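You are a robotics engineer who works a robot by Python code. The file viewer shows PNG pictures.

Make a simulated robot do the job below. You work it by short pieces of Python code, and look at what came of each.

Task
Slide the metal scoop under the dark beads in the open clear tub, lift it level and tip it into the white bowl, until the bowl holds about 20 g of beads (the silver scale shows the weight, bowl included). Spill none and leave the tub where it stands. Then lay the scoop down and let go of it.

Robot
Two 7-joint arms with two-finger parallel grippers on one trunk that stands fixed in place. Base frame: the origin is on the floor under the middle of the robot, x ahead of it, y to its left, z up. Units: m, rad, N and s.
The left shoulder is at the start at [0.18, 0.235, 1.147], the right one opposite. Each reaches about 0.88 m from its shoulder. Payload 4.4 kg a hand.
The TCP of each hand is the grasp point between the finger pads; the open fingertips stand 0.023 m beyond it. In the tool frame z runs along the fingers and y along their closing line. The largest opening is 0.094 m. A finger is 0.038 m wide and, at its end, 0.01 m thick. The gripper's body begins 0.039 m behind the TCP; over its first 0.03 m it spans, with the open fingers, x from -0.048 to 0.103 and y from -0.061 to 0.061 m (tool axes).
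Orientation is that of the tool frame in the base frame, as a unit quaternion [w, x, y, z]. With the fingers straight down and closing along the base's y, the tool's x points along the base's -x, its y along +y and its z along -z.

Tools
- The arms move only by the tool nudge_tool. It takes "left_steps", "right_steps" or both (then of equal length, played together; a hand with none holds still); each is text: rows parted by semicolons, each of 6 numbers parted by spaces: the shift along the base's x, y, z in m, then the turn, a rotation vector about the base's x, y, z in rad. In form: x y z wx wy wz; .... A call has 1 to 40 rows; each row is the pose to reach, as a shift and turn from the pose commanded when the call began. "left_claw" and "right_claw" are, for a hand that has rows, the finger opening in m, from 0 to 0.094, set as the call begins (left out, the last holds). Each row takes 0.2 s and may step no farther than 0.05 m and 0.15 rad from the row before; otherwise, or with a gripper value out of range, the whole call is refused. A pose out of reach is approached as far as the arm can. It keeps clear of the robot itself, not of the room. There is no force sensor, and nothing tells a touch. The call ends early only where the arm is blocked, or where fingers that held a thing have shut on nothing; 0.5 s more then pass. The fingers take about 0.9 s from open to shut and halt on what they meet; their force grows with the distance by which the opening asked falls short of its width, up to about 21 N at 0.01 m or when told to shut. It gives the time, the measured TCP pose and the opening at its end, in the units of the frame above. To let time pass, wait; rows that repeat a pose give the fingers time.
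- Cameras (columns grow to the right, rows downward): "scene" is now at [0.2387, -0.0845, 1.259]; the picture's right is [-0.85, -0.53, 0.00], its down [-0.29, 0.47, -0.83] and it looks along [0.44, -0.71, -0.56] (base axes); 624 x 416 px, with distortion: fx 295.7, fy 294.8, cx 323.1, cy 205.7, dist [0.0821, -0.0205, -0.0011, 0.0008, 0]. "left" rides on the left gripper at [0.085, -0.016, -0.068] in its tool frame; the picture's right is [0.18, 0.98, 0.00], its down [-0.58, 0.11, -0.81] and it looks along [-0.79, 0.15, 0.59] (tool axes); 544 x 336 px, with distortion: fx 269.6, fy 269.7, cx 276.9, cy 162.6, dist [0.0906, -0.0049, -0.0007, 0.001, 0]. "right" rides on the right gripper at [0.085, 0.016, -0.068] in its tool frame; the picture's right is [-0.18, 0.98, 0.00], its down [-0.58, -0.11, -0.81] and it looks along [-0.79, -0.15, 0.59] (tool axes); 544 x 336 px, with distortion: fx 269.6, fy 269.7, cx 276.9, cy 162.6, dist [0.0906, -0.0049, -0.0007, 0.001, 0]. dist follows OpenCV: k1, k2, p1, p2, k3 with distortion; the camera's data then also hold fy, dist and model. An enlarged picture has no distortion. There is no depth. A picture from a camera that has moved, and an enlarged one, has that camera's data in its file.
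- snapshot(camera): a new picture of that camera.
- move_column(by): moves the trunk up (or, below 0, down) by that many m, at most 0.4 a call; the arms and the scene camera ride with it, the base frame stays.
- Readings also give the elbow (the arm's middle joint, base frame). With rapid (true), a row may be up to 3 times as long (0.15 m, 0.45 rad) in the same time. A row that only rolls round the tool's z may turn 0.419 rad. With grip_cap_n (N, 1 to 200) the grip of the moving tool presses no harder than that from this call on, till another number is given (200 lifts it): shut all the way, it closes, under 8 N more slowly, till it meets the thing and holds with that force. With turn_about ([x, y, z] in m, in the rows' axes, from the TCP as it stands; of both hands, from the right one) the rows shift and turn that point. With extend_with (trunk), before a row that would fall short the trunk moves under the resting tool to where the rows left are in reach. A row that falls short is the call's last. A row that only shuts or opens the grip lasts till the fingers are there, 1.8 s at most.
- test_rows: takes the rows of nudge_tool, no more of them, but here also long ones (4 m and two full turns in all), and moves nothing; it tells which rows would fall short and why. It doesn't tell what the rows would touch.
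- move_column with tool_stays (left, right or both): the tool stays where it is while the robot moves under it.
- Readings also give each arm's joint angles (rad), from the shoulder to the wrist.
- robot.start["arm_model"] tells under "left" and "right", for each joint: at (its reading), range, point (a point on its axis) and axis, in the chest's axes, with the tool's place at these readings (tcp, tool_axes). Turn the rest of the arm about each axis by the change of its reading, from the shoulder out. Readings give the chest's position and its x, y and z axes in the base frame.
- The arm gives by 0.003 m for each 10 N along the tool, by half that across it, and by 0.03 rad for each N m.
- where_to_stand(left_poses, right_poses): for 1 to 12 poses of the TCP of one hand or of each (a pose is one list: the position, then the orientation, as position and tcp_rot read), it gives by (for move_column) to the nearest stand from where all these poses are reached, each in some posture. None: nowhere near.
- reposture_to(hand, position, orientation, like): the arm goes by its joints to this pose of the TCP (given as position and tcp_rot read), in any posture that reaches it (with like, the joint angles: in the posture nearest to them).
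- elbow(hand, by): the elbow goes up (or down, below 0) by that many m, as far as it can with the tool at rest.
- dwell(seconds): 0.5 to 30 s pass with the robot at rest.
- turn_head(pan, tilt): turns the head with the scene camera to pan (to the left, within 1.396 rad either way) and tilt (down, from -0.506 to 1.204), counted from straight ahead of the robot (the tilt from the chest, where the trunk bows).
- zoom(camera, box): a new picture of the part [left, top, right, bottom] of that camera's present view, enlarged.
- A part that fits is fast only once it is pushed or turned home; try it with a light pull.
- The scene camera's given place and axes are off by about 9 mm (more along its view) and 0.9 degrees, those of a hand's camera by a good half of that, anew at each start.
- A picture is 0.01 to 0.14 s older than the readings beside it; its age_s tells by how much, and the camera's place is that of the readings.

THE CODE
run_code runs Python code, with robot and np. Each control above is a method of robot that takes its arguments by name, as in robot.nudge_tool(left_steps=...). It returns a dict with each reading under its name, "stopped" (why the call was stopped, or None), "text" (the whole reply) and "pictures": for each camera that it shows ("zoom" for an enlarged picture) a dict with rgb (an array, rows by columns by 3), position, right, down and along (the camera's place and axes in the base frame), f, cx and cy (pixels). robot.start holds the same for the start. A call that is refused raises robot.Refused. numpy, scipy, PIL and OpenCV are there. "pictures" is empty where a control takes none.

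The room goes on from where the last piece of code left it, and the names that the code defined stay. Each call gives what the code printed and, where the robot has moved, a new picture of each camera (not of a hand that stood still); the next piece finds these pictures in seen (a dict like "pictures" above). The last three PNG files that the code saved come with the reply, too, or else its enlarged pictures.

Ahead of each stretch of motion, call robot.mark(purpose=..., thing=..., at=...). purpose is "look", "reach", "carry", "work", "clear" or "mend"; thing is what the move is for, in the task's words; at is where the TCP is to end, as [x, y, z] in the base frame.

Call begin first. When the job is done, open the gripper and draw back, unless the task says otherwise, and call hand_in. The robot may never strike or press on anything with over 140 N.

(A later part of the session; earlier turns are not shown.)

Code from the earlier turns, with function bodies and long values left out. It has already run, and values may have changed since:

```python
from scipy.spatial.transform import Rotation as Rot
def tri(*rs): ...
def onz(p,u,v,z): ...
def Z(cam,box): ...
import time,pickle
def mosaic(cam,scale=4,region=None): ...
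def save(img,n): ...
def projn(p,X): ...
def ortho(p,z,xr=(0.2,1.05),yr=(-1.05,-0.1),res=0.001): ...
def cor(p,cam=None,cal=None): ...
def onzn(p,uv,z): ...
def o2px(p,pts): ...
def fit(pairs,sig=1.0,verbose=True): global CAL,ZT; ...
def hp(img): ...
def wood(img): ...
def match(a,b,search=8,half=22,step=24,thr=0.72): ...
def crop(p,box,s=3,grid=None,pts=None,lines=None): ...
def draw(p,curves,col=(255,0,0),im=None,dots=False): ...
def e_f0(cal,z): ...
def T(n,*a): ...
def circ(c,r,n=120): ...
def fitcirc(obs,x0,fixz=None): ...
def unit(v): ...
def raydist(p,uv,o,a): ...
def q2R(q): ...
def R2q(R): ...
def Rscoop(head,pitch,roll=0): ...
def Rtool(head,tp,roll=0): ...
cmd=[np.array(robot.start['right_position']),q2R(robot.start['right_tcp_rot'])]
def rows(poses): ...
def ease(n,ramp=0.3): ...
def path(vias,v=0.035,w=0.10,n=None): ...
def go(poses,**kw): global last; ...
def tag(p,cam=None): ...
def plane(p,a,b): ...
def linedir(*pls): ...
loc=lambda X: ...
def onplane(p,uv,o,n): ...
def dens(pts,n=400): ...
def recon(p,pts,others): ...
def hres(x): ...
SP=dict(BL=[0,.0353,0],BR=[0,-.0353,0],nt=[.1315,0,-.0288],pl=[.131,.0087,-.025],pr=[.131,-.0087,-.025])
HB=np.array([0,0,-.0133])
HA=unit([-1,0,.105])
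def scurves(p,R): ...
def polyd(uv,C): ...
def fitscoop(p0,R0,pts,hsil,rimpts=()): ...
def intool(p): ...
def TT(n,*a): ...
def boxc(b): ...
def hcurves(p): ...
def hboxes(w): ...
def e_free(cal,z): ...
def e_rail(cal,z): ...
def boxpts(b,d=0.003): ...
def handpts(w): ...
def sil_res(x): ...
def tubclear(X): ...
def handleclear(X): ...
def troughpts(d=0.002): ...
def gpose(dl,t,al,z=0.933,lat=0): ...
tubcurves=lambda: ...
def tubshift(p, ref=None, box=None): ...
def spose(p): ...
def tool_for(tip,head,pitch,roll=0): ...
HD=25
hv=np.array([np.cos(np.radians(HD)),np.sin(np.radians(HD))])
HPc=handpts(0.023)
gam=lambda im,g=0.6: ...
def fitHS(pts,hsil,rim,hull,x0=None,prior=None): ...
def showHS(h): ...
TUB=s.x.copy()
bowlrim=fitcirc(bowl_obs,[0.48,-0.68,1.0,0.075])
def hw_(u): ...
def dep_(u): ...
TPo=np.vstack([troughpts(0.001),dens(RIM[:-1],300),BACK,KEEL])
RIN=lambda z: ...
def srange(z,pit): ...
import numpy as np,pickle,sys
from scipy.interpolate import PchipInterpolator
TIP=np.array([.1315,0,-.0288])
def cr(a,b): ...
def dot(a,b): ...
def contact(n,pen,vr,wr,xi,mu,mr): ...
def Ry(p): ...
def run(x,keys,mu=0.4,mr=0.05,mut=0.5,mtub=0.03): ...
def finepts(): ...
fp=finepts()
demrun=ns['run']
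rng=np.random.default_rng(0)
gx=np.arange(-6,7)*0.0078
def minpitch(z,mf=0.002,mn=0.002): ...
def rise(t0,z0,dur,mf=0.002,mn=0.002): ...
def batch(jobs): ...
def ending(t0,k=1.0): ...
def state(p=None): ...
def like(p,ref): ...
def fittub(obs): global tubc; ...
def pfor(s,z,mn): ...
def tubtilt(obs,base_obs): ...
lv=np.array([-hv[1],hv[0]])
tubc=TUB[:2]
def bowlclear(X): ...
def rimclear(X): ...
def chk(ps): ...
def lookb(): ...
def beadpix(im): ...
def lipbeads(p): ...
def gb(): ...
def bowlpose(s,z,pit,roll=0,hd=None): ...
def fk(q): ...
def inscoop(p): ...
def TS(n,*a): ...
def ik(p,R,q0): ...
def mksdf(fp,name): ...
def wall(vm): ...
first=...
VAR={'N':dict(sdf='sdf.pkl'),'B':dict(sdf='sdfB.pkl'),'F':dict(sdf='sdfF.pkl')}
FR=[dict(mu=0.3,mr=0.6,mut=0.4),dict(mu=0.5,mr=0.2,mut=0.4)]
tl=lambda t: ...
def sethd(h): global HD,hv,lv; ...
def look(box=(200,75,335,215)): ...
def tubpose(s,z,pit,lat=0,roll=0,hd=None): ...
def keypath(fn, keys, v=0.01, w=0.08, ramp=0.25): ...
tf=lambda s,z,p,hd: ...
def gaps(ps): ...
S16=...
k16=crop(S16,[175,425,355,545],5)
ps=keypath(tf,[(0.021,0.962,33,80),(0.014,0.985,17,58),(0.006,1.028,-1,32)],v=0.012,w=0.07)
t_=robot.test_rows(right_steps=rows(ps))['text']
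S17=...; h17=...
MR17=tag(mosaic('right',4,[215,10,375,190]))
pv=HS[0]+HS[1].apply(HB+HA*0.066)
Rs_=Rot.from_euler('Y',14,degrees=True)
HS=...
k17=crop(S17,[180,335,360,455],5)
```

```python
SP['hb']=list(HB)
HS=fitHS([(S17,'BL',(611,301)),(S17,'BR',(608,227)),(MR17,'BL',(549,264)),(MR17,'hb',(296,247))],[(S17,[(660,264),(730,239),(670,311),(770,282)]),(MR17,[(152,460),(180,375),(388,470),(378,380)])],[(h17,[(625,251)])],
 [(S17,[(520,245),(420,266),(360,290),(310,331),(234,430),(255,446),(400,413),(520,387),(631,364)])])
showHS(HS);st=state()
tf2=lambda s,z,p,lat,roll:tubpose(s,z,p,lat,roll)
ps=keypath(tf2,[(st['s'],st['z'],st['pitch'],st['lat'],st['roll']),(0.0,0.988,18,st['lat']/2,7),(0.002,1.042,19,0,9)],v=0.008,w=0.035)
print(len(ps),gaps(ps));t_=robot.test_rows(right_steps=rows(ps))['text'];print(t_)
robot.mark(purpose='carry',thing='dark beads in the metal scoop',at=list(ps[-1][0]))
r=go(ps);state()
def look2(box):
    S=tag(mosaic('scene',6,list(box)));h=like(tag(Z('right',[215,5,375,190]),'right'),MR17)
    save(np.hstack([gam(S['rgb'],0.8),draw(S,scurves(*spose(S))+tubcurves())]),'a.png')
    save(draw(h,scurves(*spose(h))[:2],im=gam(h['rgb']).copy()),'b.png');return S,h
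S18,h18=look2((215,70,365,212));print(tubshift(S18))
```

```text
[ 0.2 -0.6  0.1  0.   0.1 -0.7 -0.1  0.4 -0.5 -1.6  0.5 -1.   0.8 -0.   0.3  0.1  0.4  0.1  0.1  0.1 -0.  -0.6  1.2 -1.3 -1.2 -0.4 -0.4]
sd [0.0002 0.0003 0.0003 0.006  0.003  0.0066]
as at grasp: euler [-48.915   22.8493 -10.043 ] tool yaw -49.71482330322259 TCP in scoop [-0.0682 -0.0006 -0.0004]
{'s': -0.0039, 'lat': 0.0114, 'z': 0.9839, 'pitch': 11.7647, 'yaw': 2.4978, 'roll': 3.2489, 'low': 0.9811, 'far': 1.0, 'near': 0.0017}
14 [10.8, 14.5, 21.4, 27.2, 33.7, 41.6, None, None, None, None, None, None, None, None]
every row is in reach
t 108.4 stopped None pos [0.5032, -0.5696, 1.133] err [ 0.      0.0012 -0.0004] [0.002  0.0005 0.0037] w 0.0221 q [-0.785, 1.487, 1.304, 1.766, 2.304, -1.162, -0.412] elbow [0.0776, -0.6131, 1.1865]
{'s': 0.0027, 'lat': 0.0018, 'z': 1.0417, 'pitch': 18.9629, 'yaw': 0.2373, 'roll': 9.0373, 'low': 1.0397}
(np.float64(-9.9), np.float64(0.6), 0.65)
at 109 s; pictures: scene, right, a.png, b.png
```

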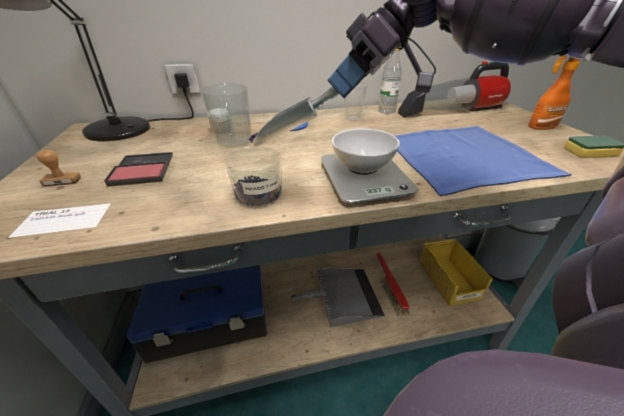

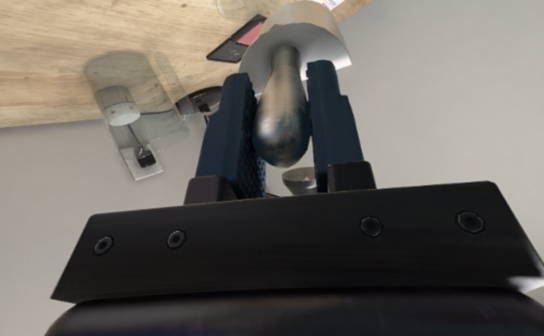

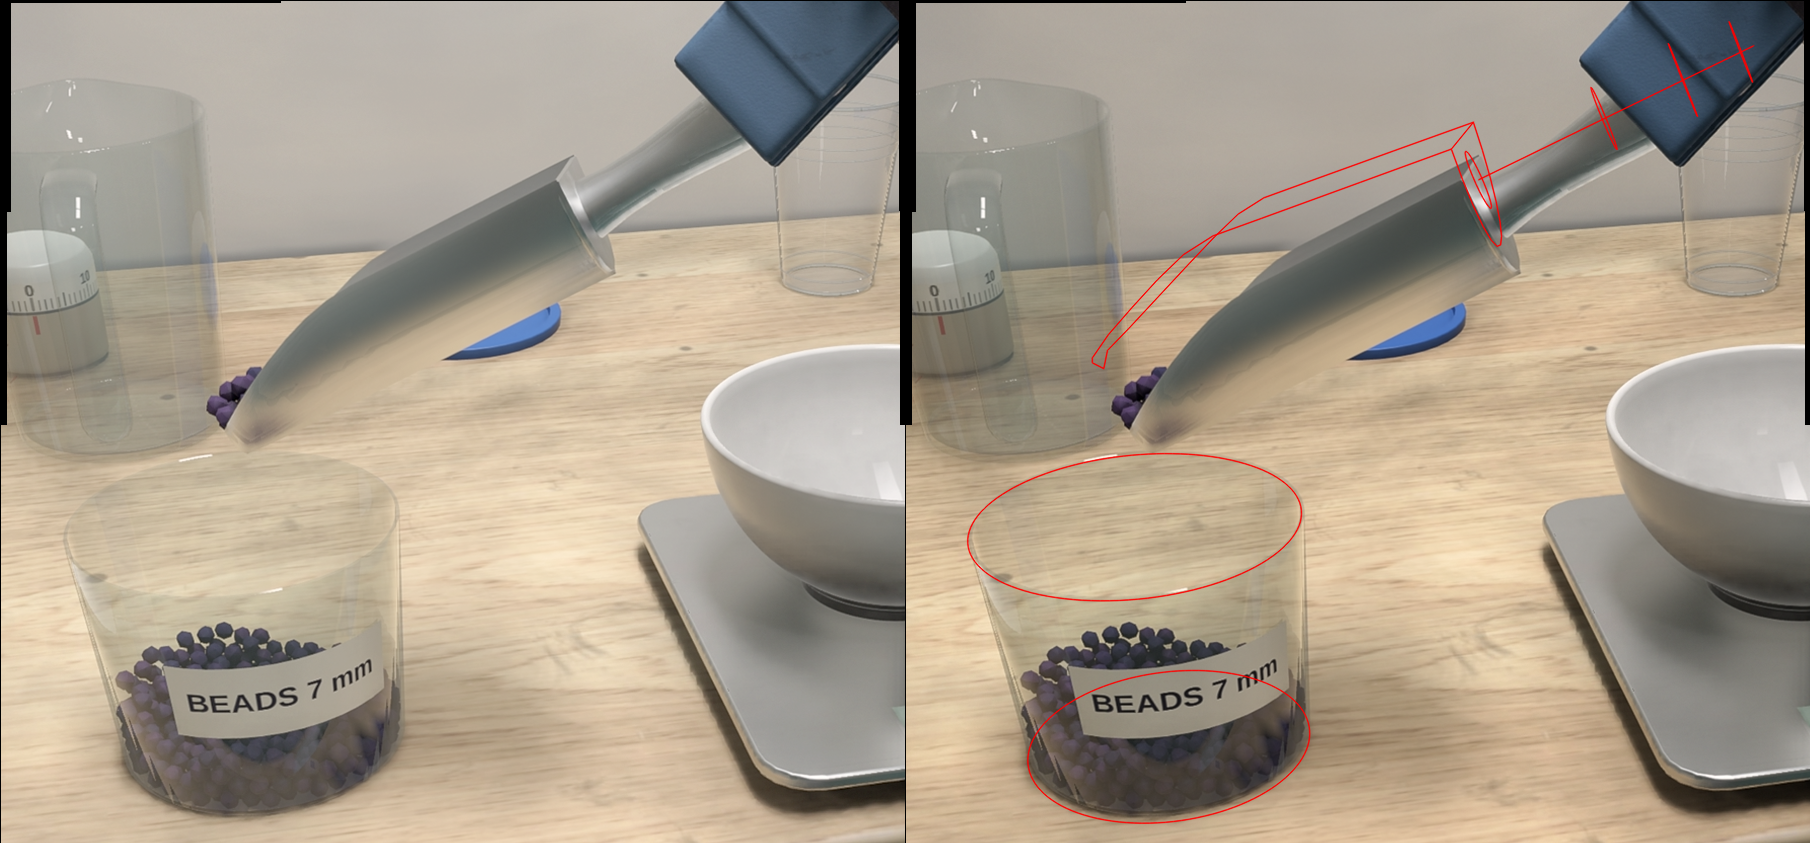

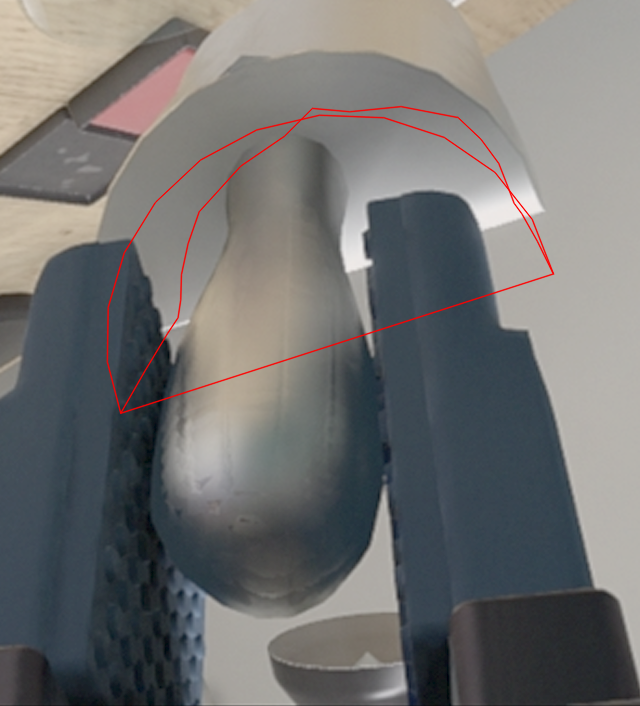

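```python
pv=HS[0]+HS[1].apply(HB+HA*0.066);Rs_=Rot.from_euler('Y',7,degrees=True)
HS=[pv+Rs_.apply(HS[0]-pv),Rs_*HS[1]]
HS=fitHS([(S18,'BL',(557,180)),(S18,'BR',(574,155)),(h18,'BL',(544,210)),(h18,'hb',(287,192))],[(S18,[(620,156),(700,97),(640,203),(745,150)]),(h18,[(153,470),(188,330),(383,470),(366,340)])],[(h18,[(175,328)])],
 [(S18,[(480,202),(400,242),(370,263),(224,429),(250,452),(445,358),(550,305),(615,272)])])
showHS(HS);st=state()
o,Rs=spose(tag({}));tip=o+Rs.apply(TIP);e=Rs.as_euler('ZYX',degrees=True);print(tip,e)
ff=lambda x,y,z,hd,p,ro:tool_for([x,y,z],hd,p,ro)
bx,by=bowlrim[:2]
keys=[(*tip,*e),(tip[0]-0.02,tip[1]-0.028,1.026,e[0],29,9),(bx+0.012,by+0.018,1.028,40,31,8),(bx,by,1.0,45,34,6),(bx-0.003,by-0.004,0.972,55,46,2)]
ps=keypath(ff,keys,v=0.015,w=0.06);print(len(ps));chk(ps[::3])
t_=robot.test_rows(right_steps=rows(ps))['text'];print(t_)
for hd in (70,85,100): print(hd,robot.test_rows(right_steps=rows(ps[::4]+[ps[-1],bowlpose(-0.006,0.968,70,0,(55+hd)/2),bowlpose(-0.01,0.968,90,0,hd),bowlpose(-0.012,0.968,108,0,hd),bowlpose(-0.012,0.968,116,0,hd)]))['text'][:140])
if t_.startswith('every'):
    robot.mark(purpose='carry',thing='dark beads in the metal scoop',at=list(ps[-1][0]))
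    r=go(ps)
    S19,h19=look2((315,70,460,205))
```

```text
[-0.3  0.5 -0.3  0.5  0.6  0.   0.1  0.9  0.1 -0.5 -0.8  0.   0.3  0.4 -0.  -0.   0.   0.5  0.7 -0.7  0.7  1.3 -0.  -0.4  0.1 -1. ]
sd [0.0002 0.0003 0.0003 0.006  0.0031 0.0065]
as at grasp: euler [-48.6953  29.7785  -9.111 ] tool yaw -49.71482330322259 TCP in scoop [-0.0698 -0.0002  0.0009]
{'s': -0.0083, 'lat': 0.0105, 'z': 1.0203, 'pitch': 25.4542, 'yaw': 2.6763, 'roll': 9.7065, 'low': 1.0186}
[ 0.6386 -0.4678  1.0203] [34.9635 25.4244 10.9797]
29
[ 0.5026 -0.5717  1.1343] [ 0.6381 -0.4709  1.0209] [35. 26. 11.] rim 0.103 hand-bowl 0.115 tub 0.031 hand-tub 0.167 low 1.019
[ 0.4942 -0.5847  1.1461] [ 0.6255 -0.4873  1.025 ] [35. 28.  9.] rim 0.102 hand-bowl 0.126 tub 0.036 hand-tub 0.186 low 1.023
[ 0.4738 -0.615   1.1512] [ 0.6027 -0.5188  1.0266] [35. 30.  9.] rim 0.085 hand-bowl 0.131 tub 0.040 hand-tub 0.214 low 1.025
[ 0.4495 -0.6538  1.153 ] [ 0.5767 -0.5569  1.0273] [36. 30.  9.] rim 0.061 hand-bowl 0.133 tub 0.070 hand-tub 0.246 low 1.026
[ 0.4261 -0.6938  1.154 ] [ 0.5512 -0.5948  1.0277] [37. 30.  8.] rim 0.042 hand-bowl 0.134 tub 0.109 hand-tub 0.281 low 1.026
[ 0.4064 -0.7313  1.1551] [ 0.5281 -0.6294  1.028 ] [38. 30.  8.] rim 0.047 hand-bowl 0.141 tub 0.148 hand-tub 0.315 low 1.026
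[ 0.3931 -0.7631  1.1549] [ 0.5091 -0.6578  1.0251] [41. 31.  8.] rim 0.065 hand-bowl 0.153 tub 0.180 hand-tub 0.343 low 1.024
[ 0.4019 -0.7811  1.1338] [ 0.4994 -0.6722  0.9923] [47. 36.  5.] rim 0.041 hand-bowl 0.140 tub 0.194 hand-tub 0.340 low 0.991
[ 0.4188 -0.7788  1.1321] [ 0.4977 -0.6744  0.9763] [52. 42.  3.] rim 0.032 hand-bowl 0.134 tub 0.197 hand-tub 0.329 low 0.975
[ 0.4297 -0.7731  1.1369] [ 0.4974 -0.6748  0.9721] [55. 46.  2.] rim 0.033 hand-bowl 0.135 tub 0.198 hand-tub 0.321 low 0.971
every row is in reach
70 right hand would fall short: row 12, 13 (row 12: joint 1, 6 at its end (1 is at the shoulder); short by 0.01 m and 0.052 rad; another postur
85 every row is in reach
100 every row is in reach
t 119.0 stopped None pos [0.4306, -0.7715, 1.1356] err [ 0.0001  0.001  -0.0018] [0.002  0.004  0.0003] w 0.0221 q [-0.77, 1.662, 1.255, 1.018, 2.105, -1.805, -1.29] elbow [0.1406, -0.61, 1.2123]
at 119 s; pictures: scene, right, a.png, b.png
```

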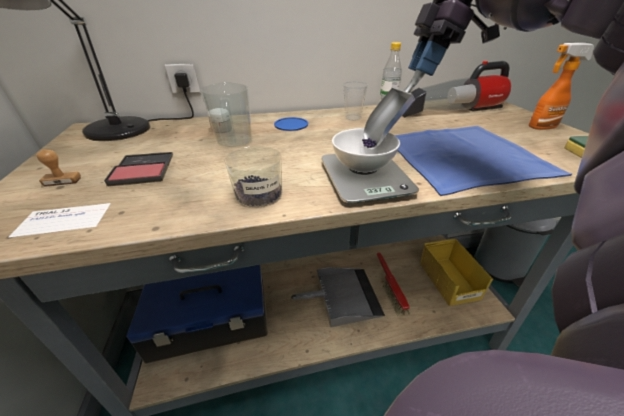

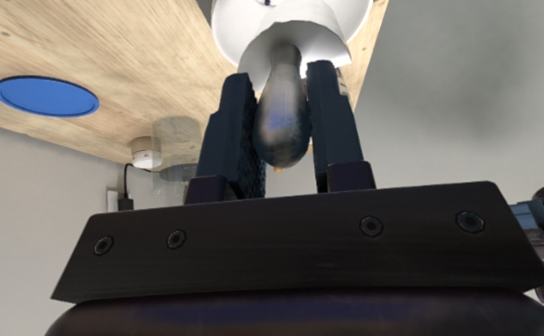

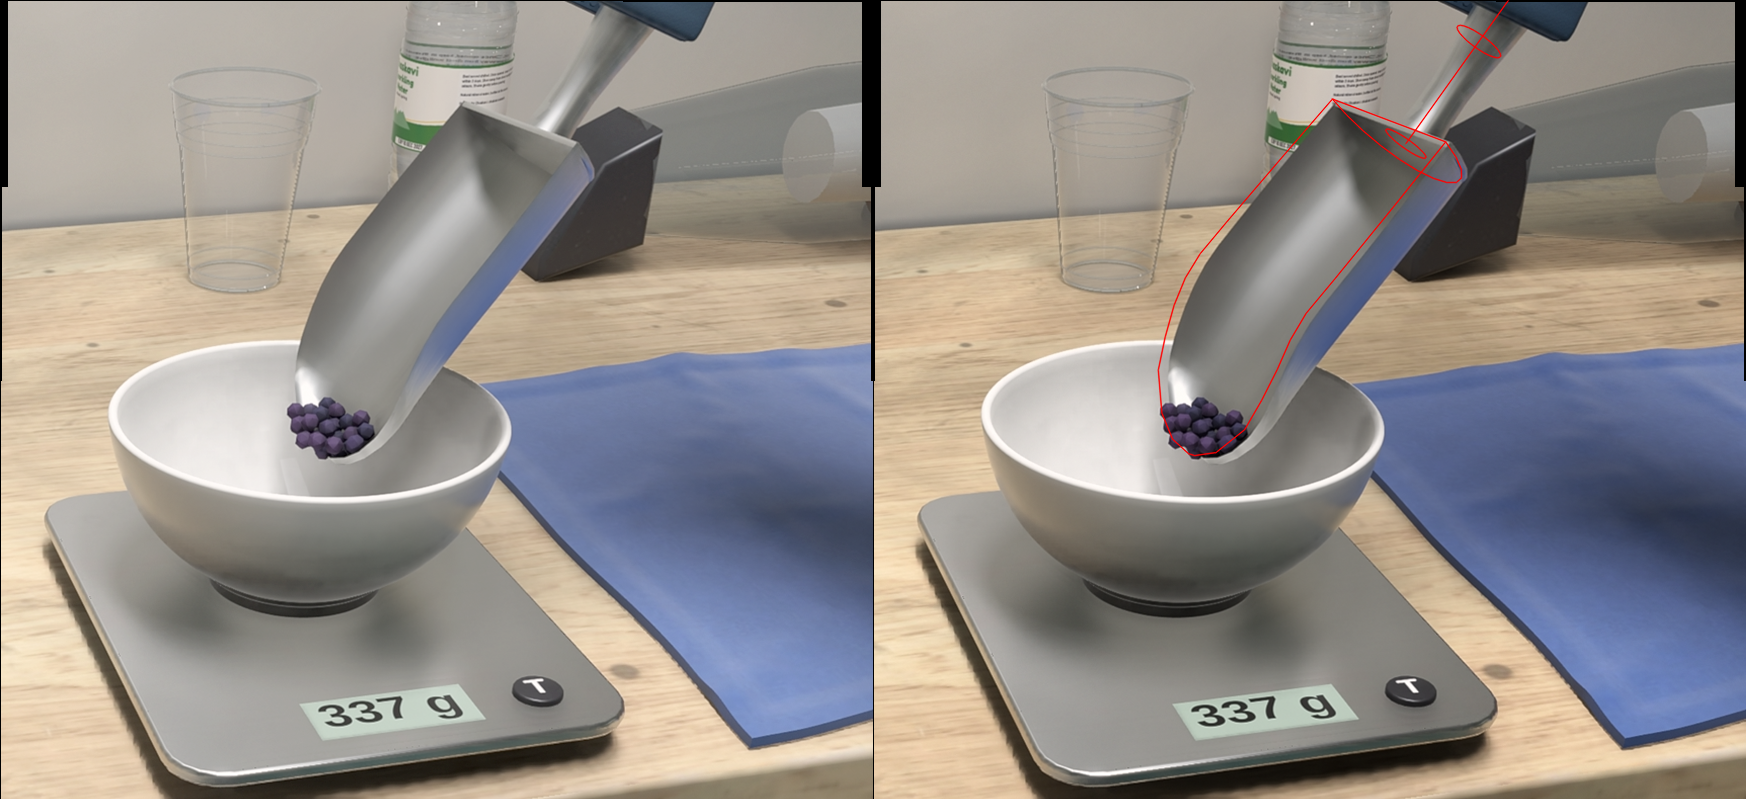

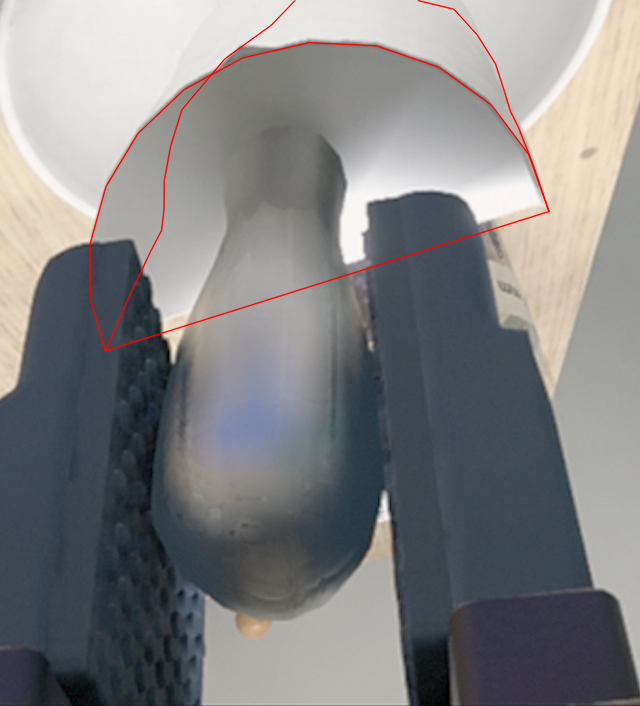

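```python
k19=crop(S19,[260,370,420,480],5);save(gam(k19['rgb']),'b.png')
HS=fitHS([(S19,'BL',(578,141)),(S19,'BR',(463,101)),(h19,'BL',(544,201)),(h19,'hb',(286,184))],[(h19,[(153,470),(188,330),(383,470),(366,340)])],[(h19,[(175,319)])],
 [(S19,[(400,180),(340,256),(312,305),(296,370),(345,462),(375,450),(450,362),(530,260),(593,178)])])
showHS(HS)
bf=lambda s,z,p,hd:bowlpose(s,z,p,0,hd)
ps=keypath(bf,[(-0.006,0.970,46.5,55),(-0.008,0.965,70,73),(-0.011,0.965,90,88),(-0.013,0.966,108,97)],v=0.015,w=0.08);print(len(ps));chk(ps[::4])
t_=robot.test_rows(right_steps=rows(ps))['text'];print(t_)
if t_.startswith('every'):
    robot.mark(purpose='work',thing='dark beads into the white bowl',at=list(ps[-1][0]))
    r=go(ps);time.sleep(1);z,y=gb()
```

```text
[-0.3  0.5  0.4 -0.   0.8 -0.1 -0.1  0.4  0.2  0.1  0.   0.1  0.4 -0.3 -0.7  0.3  0.5 -0.1  0.   0.3  0.1 -0.4 -0.8]
sd [0.0003 0.0003 0.0003 0.006  0.005  0.0076]
as at grasp: euler [-48.8636  31.5513  -8.7965] tool yaw -49.71482330322259 TCP in scoop [-0.069  -0.0003  0.0007]
21
[ 0.432  -0.7718  1.1382] [ 0.4935 -0.6786  0.9691] [56. 48.  3.] rim 0.029 hand-bowl 0.135 tub 0.203 hand-tub 0.320 low 0.968
[ 0.4599 -0.7519  1.1513] [ 0.4973 -0.6769  0.9668] [63. 57.  0.] rim 0.036 hand-bowl 0.141 tub 0.196 hand-tub 0.298 low 0.967
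[ 0.488  -0.7145  1.1642] [ 0.4982 -0.6786  0.965 ] [74. 71. -0.] rim 0.036 hand-bowl 0.155 tub 0.184 hand-tub 0.265 low 0.965
[ 0.5008 -0.67    1.1673] [ 0.4995 -0.681   0.965 ] [85. 85. -0.] rim 0.036 hand-bowl 0.155 tub 0.169 hand-tub 0.232 low 0.965
[ 0.4979 -0.6207  1.1582] [ 0.5011 -0.6829  0.9654] [ -87.   80. -180.] rim 0.033 hand-bowl 0.142 tub 0.154 hand-tub 0.200 low 0.965
[ 0.4914 -0.5944  1.1476] [ 0.502  -0.6837  0.966 ] [-83.  72. 180.] rim 0.030 hand-bowl 0.131 tub 0.147 hand-tub 0.183 low 0.965
every row is in reach
t 123.7 stopped None pos [0.4906, -0.5956, 1.1469] err [-0.0008 -0.0012 -0.0007] [ 0.0046  0.0003 -0.0001] w 0.0221 q [-0.817, 1.719, 1.421, 1.963, 1.243, -1.868, -1.248] elbow [0.159, -0.6073, 1.2271]
at 124 s; pictures: scene, right, b.png, a.png
```

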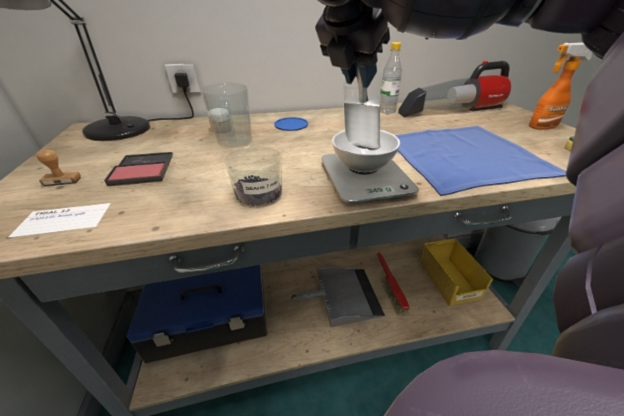

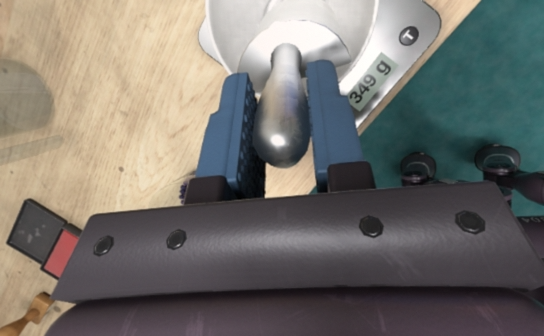

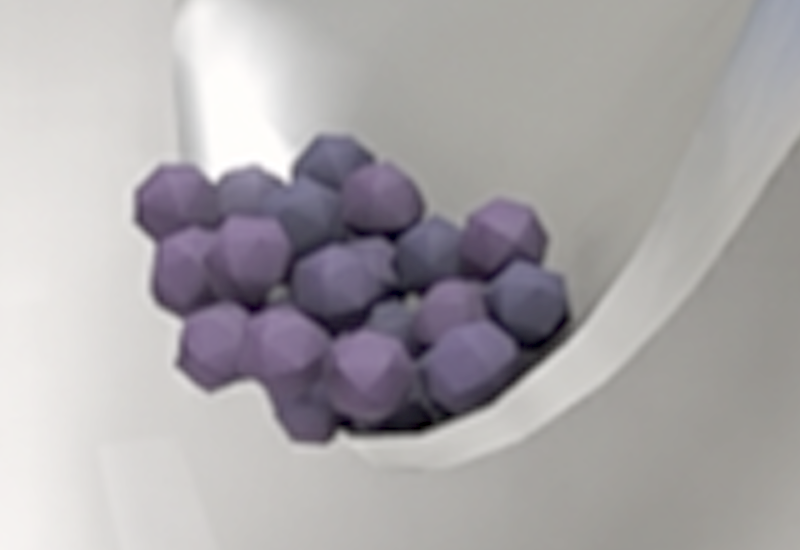

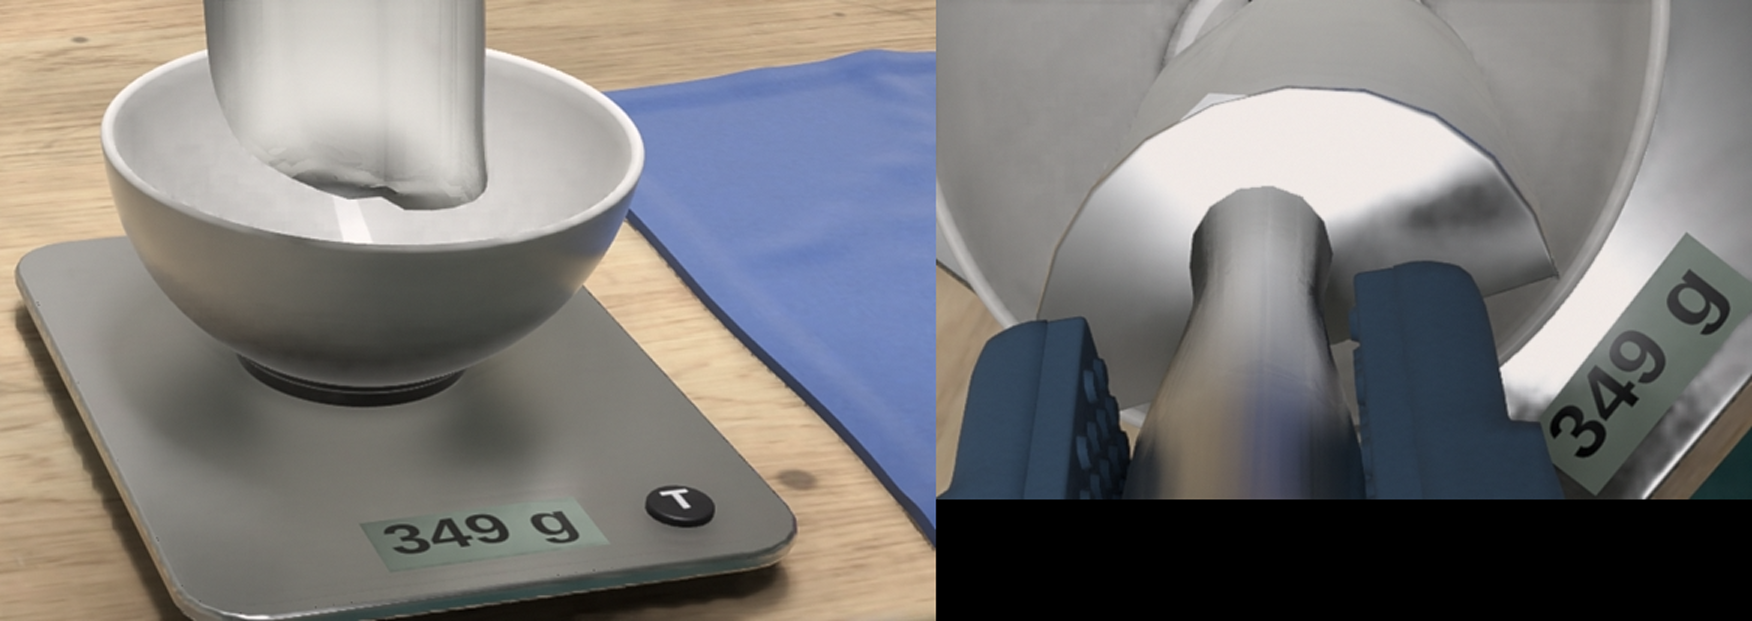

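```python
second=[[0,-0.034,0.03,84],[0.7,-0.029,0.012,85],[1.1,-0.017,0.009,85],[1.8,0.0,0.0078,84],[2.3,0.012,0.011,73],[2.8,0.019,0.02,61],[3.3,0.023,0.037,48],[3.9,0.021,0.062,33]]
Xs=[]
jobs=[]
for i in (0,1):
    x,lg,_=pickle.load(open(f'res_fF{i}.pkl','rb'));x=x[x[:,2]<0.045].copy();x[:,:2]-=(x[:,:2].max(0)+x[:,:2].min(0))/2
    jobs.append((f'sec{i}',Rot.from_euler('Z',-90,degrees=True).apply(x),second,{**VAR['F'],**FR[i]}))
batch(jobs)
for i in (0,1):
    x,lg,_=pickle.load(open(f'res_sec{i}.pkl','rb'));x=x[x[:,2]<0.045].copy();x[:,0]-=lg[-1,7];Xs.append(x)
    m=abs(x[:,1])<0.014;print([round(float(np.sort(x[m&(x[:,0]>a)&(x[:,0]<a+0.012),2])[-3]+.0035),4) for a in np.arange(-0.048,0.04,0.012)])
def third(z,s0,s1): return [[0,s0-0.004,0.03,84],[0.7,s0,z+0.002,85],[1.5,s1,z,84],[2.0,s1+0.010,z+0.004,72],[2.5,s1+0.016,z+0.014,60],[3.0,0.02,0.04,48],[3.5,0.02,0.062,35]]
batch([(f't{z}_{s0}_{i}',Xs[i],third(z/1e3,s0/1e3,0.0),{**VAR['F'],**FR[i]}) for z in (10,12.5,15) for s0 in (-28,-16) for i in (0,1)])
```

```text
sec0 n end 14.0 n max 70.0 torque -0.022 0.111 Fz max 2.21 tub mm 0.0 out 0
sec1 n end 15.0 n max 73.0 torque 0.0 0.144 Fz max 2.12 tub mm 0.0 out 0
[0.0194, 0.0159, 0.01, 0.01, 0.01, 0.0156, 0.0159, 0.0218]
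[0.0191, 0.0149, 0.01, 0.01, 0.01, 0.0138, 0.0191, 0.0267]
t10_-28_0 n end 3.0 n max 34.0 torque -0.001 0.049 Fz max 0.27 tub mm 0.0 out 0
t10_-28_1 n end 2.0 n max 35.0 torque -0.026 0.072 Fz max 0.41 tub mm 0.0 out 0
t10_-16_0 n end 1.0 n max 33.0 torque 0.0 0.047 Fz max 0.28 tub mm 0.0 out 0
t10_-16_1 n end 2.0 n max 36.0 torque 0.0 0.062 Fz max 0.37 tub mm 0.0 out 0
t12.5_-28_0 n end 1.0 n max 23.0 torque -0.0 0.017 Fz max 0.28 tub mm 0.0 out 0
t12.5_-28_1 n end 0.0 n max 27.0 torque -0.007 0.009 Fz max 0.15 tub mm 0.0 out 0
t12.5_-16_0 n end 1.0 n max 23.0 torque 0.0 0.016 Fz max 0.28 tub mm 0.0 out 0
t12.5_-16_1 n end 0.0 n max 27.0 torque 0.0 0.009 Fz max 0.13 tub mm 0.0 out 0
t15_-28_0 n end 0.0 n max 14.0 torque 0.0 0.008 Fz max 0.09 tub mm 0.0 out 0
t15_-28_1 n end 0.0 n max 14.0 torque -0.001 0.007 Fz max 0.05 tub mm 0.0 out 0
t15_-16_0 n end 0.0 n max 14.0 torque 0.0 0.008 Fz max 0.09 tub mm 0.0 out 0
t15_-16_1 n end 0.0 n max 14.0 torque 0.0 0.006 Fz max 0.05 tub mm 0.0 out 0
at 124 s; pictures: none, as the robot has not moved
```

```python
mksdf(np.vstack([fp,wall(0.016)]),'sdfG.pkl');VAR['G']=dict(sdf='sdfG.pkl')
Xb=np.array([[a,b,0.008+l*0.0078] for l in range(5) for a in gx+0.003*(l%2) for b in gx+0.003*(l%2) if np.hypot(a,b)<0.0445]);Xb=Xb[rng.permutation(len(Xb))[:410]];Xb+=rng.uniform(-3e-4,3e-4,Xb.shape)
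Xb,_,_=demrun(Xb,[[0,0,0.2,60],[0.7,0,0.2,60]],mu=0.3);print(np.percentile(Xb[:,2],[50,80,90,97,100])+0.0035)
FR2=[dict(mu=0.3,mr=0.6,mut=0.4),dict(mu=0.35,mr=0.3,mut=0.4)]
def rest(n,rot=0):
    x,lg,_=pickle.load(open(f'res_{n}.pkl','rb'));x=x[x[:,2]<0.045].copy();x[:,:2]-=(x[:,:2].max(0)+x[:,:2].min(0))/2
    return Rot.from_euler('Z',rot,degrees=True).apply(x)
batch([(f'g1{i}',Xb,first,{**VAR['G'],**FR2[i]}) for i in (0,1)])
batch([(f'g2{i}',rest(f'g1{i}',-90),second,{**VAR['G'],**FR2[i]}) for i in (0,1)])
batch([(f't{z}_{rot}_{i}',rest(f'g2{i}',rot),third(z/1e3,-0.029,0.001),{**VAR['G'],**FR2[i]}) for z in (7.5,10) for rot in (0,25) for i in (0,1)])
K=tag(Z('scene',[212,140,316,210]),'scene');k=crop(K,[60,150,470,400],2.6);save(gam(k['rgb'],0.7),'a.png')
```

```text
[0.0162 0.0208 0.0227 0.0239 0.0259]
g10 n end 17.0 n max 39.0 torque -0.081 0.096 Fz max 2.13 tub mm 13.1 out 0
g11 n end 17.0 n max 40.0 torque -0.083 0.105 Fz max 2.2 tub mm 14.4 out 0
g20 n end 26.0 n max 67.0 torque -0.005 0.142 Fz max 1.75 tub mm 0.0 out 0
g21 n end 24.0 n max 64.0 torque 0.0 0.133 Fz max 2.59 tub mm 0.0 out 0
t7.5_0_0 n end 7.0 n max 51.0 torque -0.057 0.139 Fz max 1.86 tub mm -0.0 out 0
t7.5_0_1 n end 14.0 n max 60.0 torque -0.023 0.164 Fz max 1.85 tub mm 0.0 out 0
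t7.5_25_0 n end 13.0 n max 50.0 torque -0.031 0.138 Fz max 1.91 tub mm -0.0 out 0
t7.5_25_1 n end 17.0 n max 55.0 torque -0.047 0.157 Fz max 1.8 tub mm 0.0 out 0
t10_0_0 n end 1.0 n max 31.0 torque -0.032 0.037 Fz max 0.86 tub mm -0.0 out 0
t10_0_1 n end 3.0 n max 32.0 torque -0.007 0.052 Fz max 0.76 tub mm 0.0 out 0
t10_25_0 n end 2.0 n max 26.0 torque -0.026 0.043 Fz max 0.93 tub mm -0.0 out 0
t10_25_1 n end 2.0 n max 27.0 torque -0.026 0.071 Fz max 0.68 tub mm 0.0 out 0
at 124 s; pictures: a.png
```

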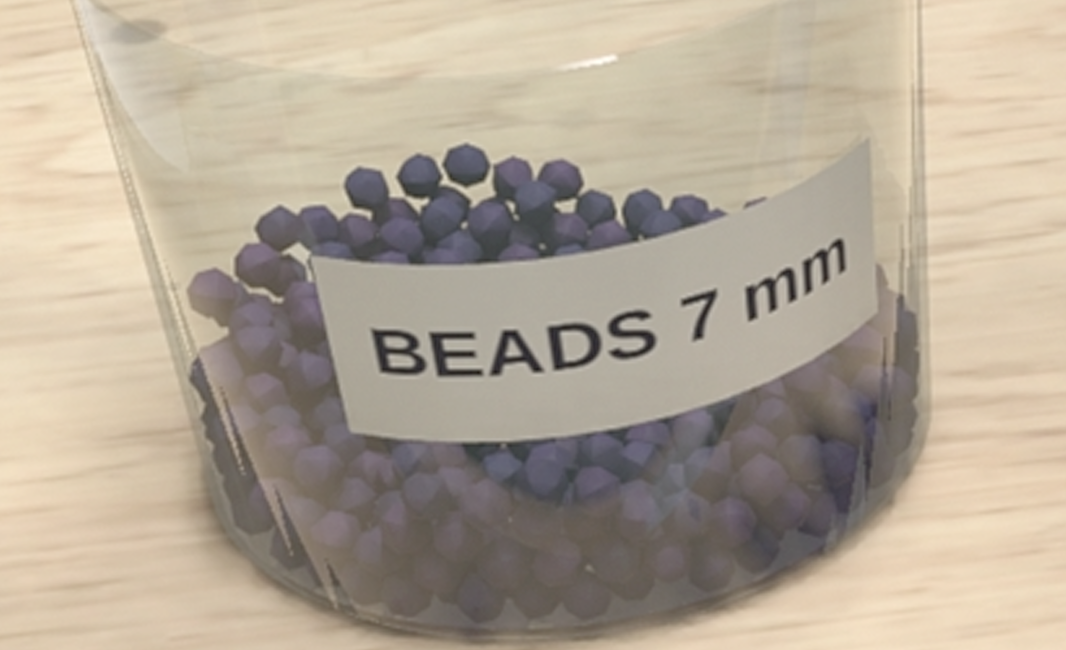

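```python
sethd(115)
o,Rs=spose(dict(tcp=cmd[0],R=cmd[1]));tip=o+Rs.apply(TIP)
tx=lambda s,l=0:tuple(tubc+s*hv+l*lv)
keys=[(*tip,97,108,0),(tip[0]+0.004,tip[1]+0.006,1.0,102,98,0),(tip[0]+0.022,tip[1]+0.028,1.014,105,93,0),(*tx(-0.027,0.025),1.014,114,85,0),(*tx(-0.026),0.998,115,84,0),(*tx(-0.029),0.945,115,84,0)]
ps=keypath(ff,keys,v=0.022,w=0.1);print(len(ps),gaps(ps))
print([round(rimclear(spose(dict(tcp=p,R=R))[0]+spose(dict(tcp=p,R=R))[1].apply(TPo)),3) for p,R in ps[:12]])
t_=robot.test_rows(right_steps=rows(ps))['text'];print(t_)
if t_.startswith('every'):
    robot.mark(purpose='carry',thing='metal scoop',at=list(ps[-1][0]))
    r=go(ps);state()
    S20,h20=look2((200,75,335,215));print(tubshift(S20))
    z=Z('scene',[320,124,436,201]);save(z['rgb'],'c.png')
```

```text
20 [-218.7, -218.2, None, None, None, None, None, None, None, None, None, None, None, None, None, None, 18.3, 14.2, 13.4, 13.3]
[np.float64(0.032), np.float64(0.036), np.float64(0.041), np.float64(0.045), np.float64(0.042), np.float64(0.033), np.float64(0.028), np.float64(0.028), np.float64(0.037), np.float64(0.051), np.float64(0.069), np.float64(0.087)]
every row is in reach
t 128.1 stopped None pos [0.6589, -0.4897, 1.1465] err [-0.0013  0.0012 -0.001 ] [-0.0012 -0.006  -0.0025] w 0.0221 q [-0.801, 2.19, 1.332, 1.459, 1.716, -1.63, -1.511] elbow [0.3167, -0.5437, 1.2757]
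{'s': -0.0281, 'lat': -0.0003, 'z': 0.9441, 'pitch': 84.2061, 'yaw': -0.2972, 'roll': 0.1149, 'low': 0.9441, 'far': 1.0, 'near': 0.0133}
(np.float64(-9.9), np.float64(0.6), 0.66)
at 128 s; pictures: scene, right, a.png, b.png, c.png
```

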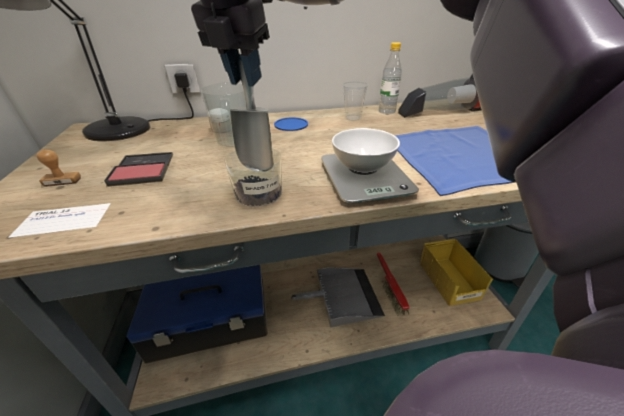

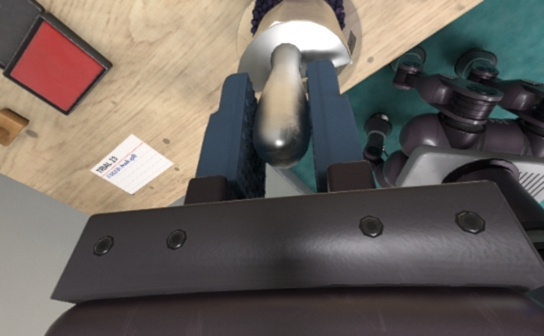

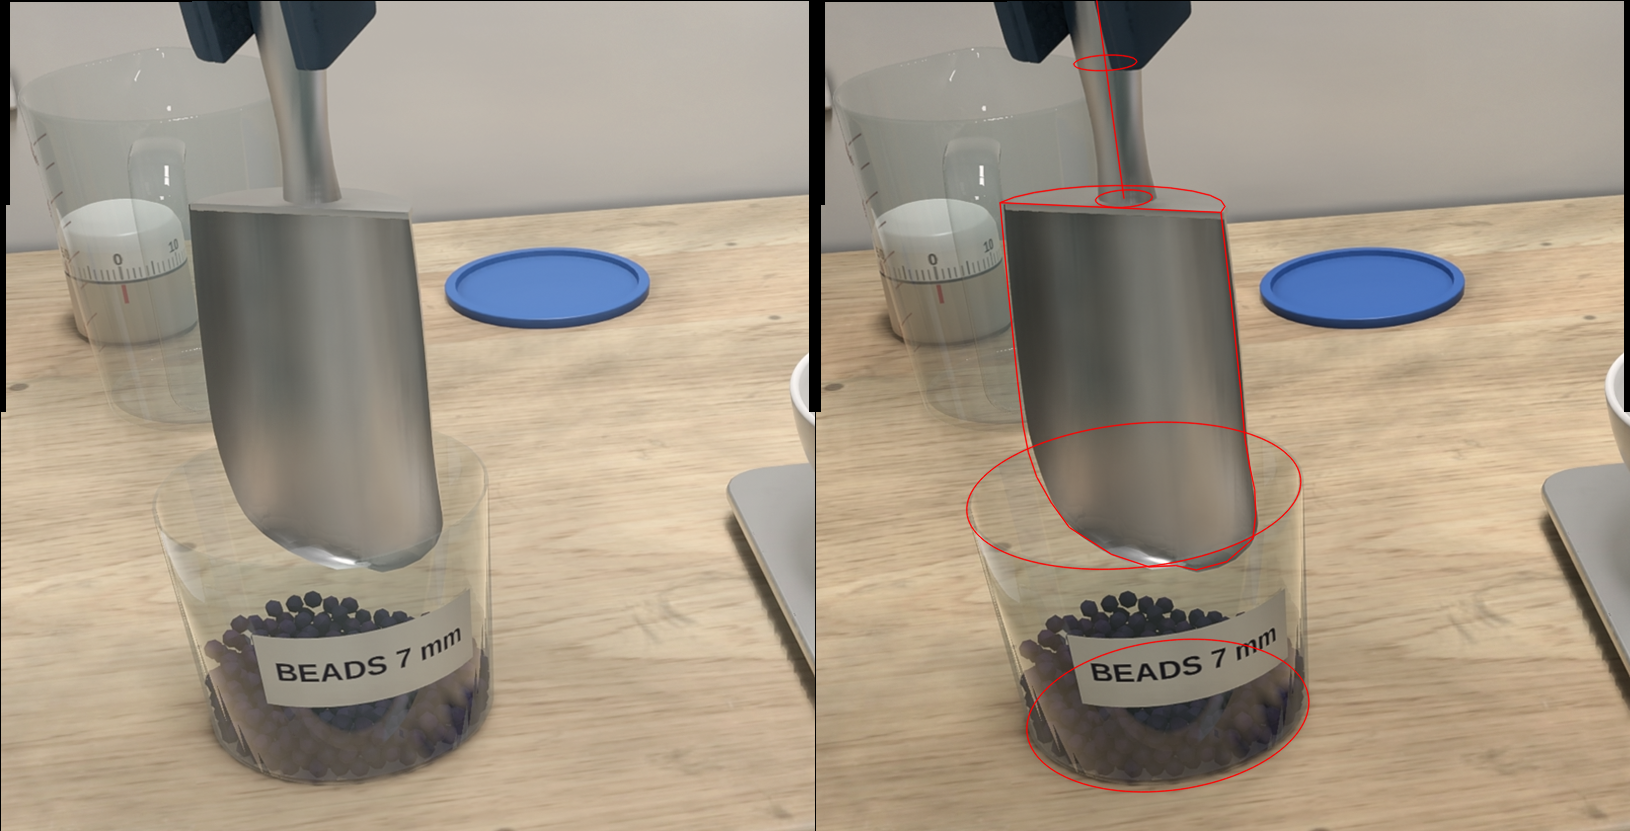

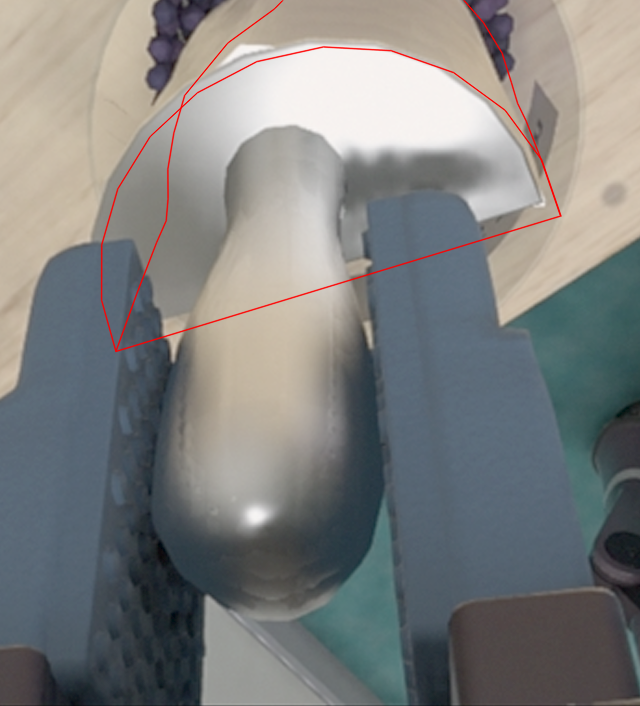

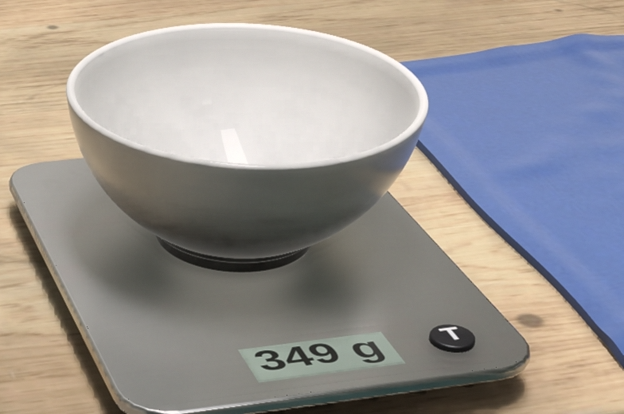

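```python
ps=keypath(tf,[(-0.029,0.945,84,115),(-0.034,0.928,84,115),(-0.029,0.9135,85,115),(-0.017,0.9105,85,115),(0.001,0.9097,84,115),(0.011,0.9128,72,115),(0.017,0.923,60,113),(0.018,0.942,49,105),(0.012,0.968,38,92)],v=0.0065,w=0.075,ramp=0.15)
print(len(ps),gaps(ps));t_=robot.test_rows(right_steps=rows(ps))['text'];print(t_)
if t_.startswith('every'):
    robot.mark(purpose='work',thing='dark beads in the clear tub',at=list(ps[-1][0]))
    r=go(ps);sethd(92);state()
    S21,h21=look2((205,85,340,215));print(tubshift(S21))
    o,R=spose(S21);u=projn(cor(S21),o+R.apply(TIP));k21=crop(S21,[u[0]-90,u[1]-85,u[0]+90,u[1]+35],5);save(gam(k21['rgb']),'c.png')
```

```text
29 [13.0, 12.1, 9.9, 8.3, 7.7, 8.9, 11.5, 12.5, 13.2, 12.7, 11.0, 8.8, 6.9, 6.7, 7.6, 8.4, 8.8, 9.3, 10.2, 11.2, 12.2, 13.1, 13.8, 14.7, 15.8, 17.0, 18.1, 19.1, 19.5]
every row is in reach
t 134.2 stopped None pos [0.6562, -0.6008, 1.1131] err [ 0.0002 -0.0007 -0.0015] [-0.0027 -0.0003  0.0061] w 0.0221 q [-1.023, 2.302, 1.14, 0.677, 2.618, -1.819, -1.796] elbow [0.357, -0.5309, 1.2413]
{'s': 0.0109, 'lat': 0.0006, 'z': 0.9661, 'pitch': 38.1544, 'yaw': 0.2674, 'roll': -0.2243, 'low': 0.9649, 'far': 0.0185, 'near': 0.0201}
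(np.float64(-9.9), np.float64(0.6), 0.64)
at 135 s; pictures: scene, right, a.png, b.png, c.png
```

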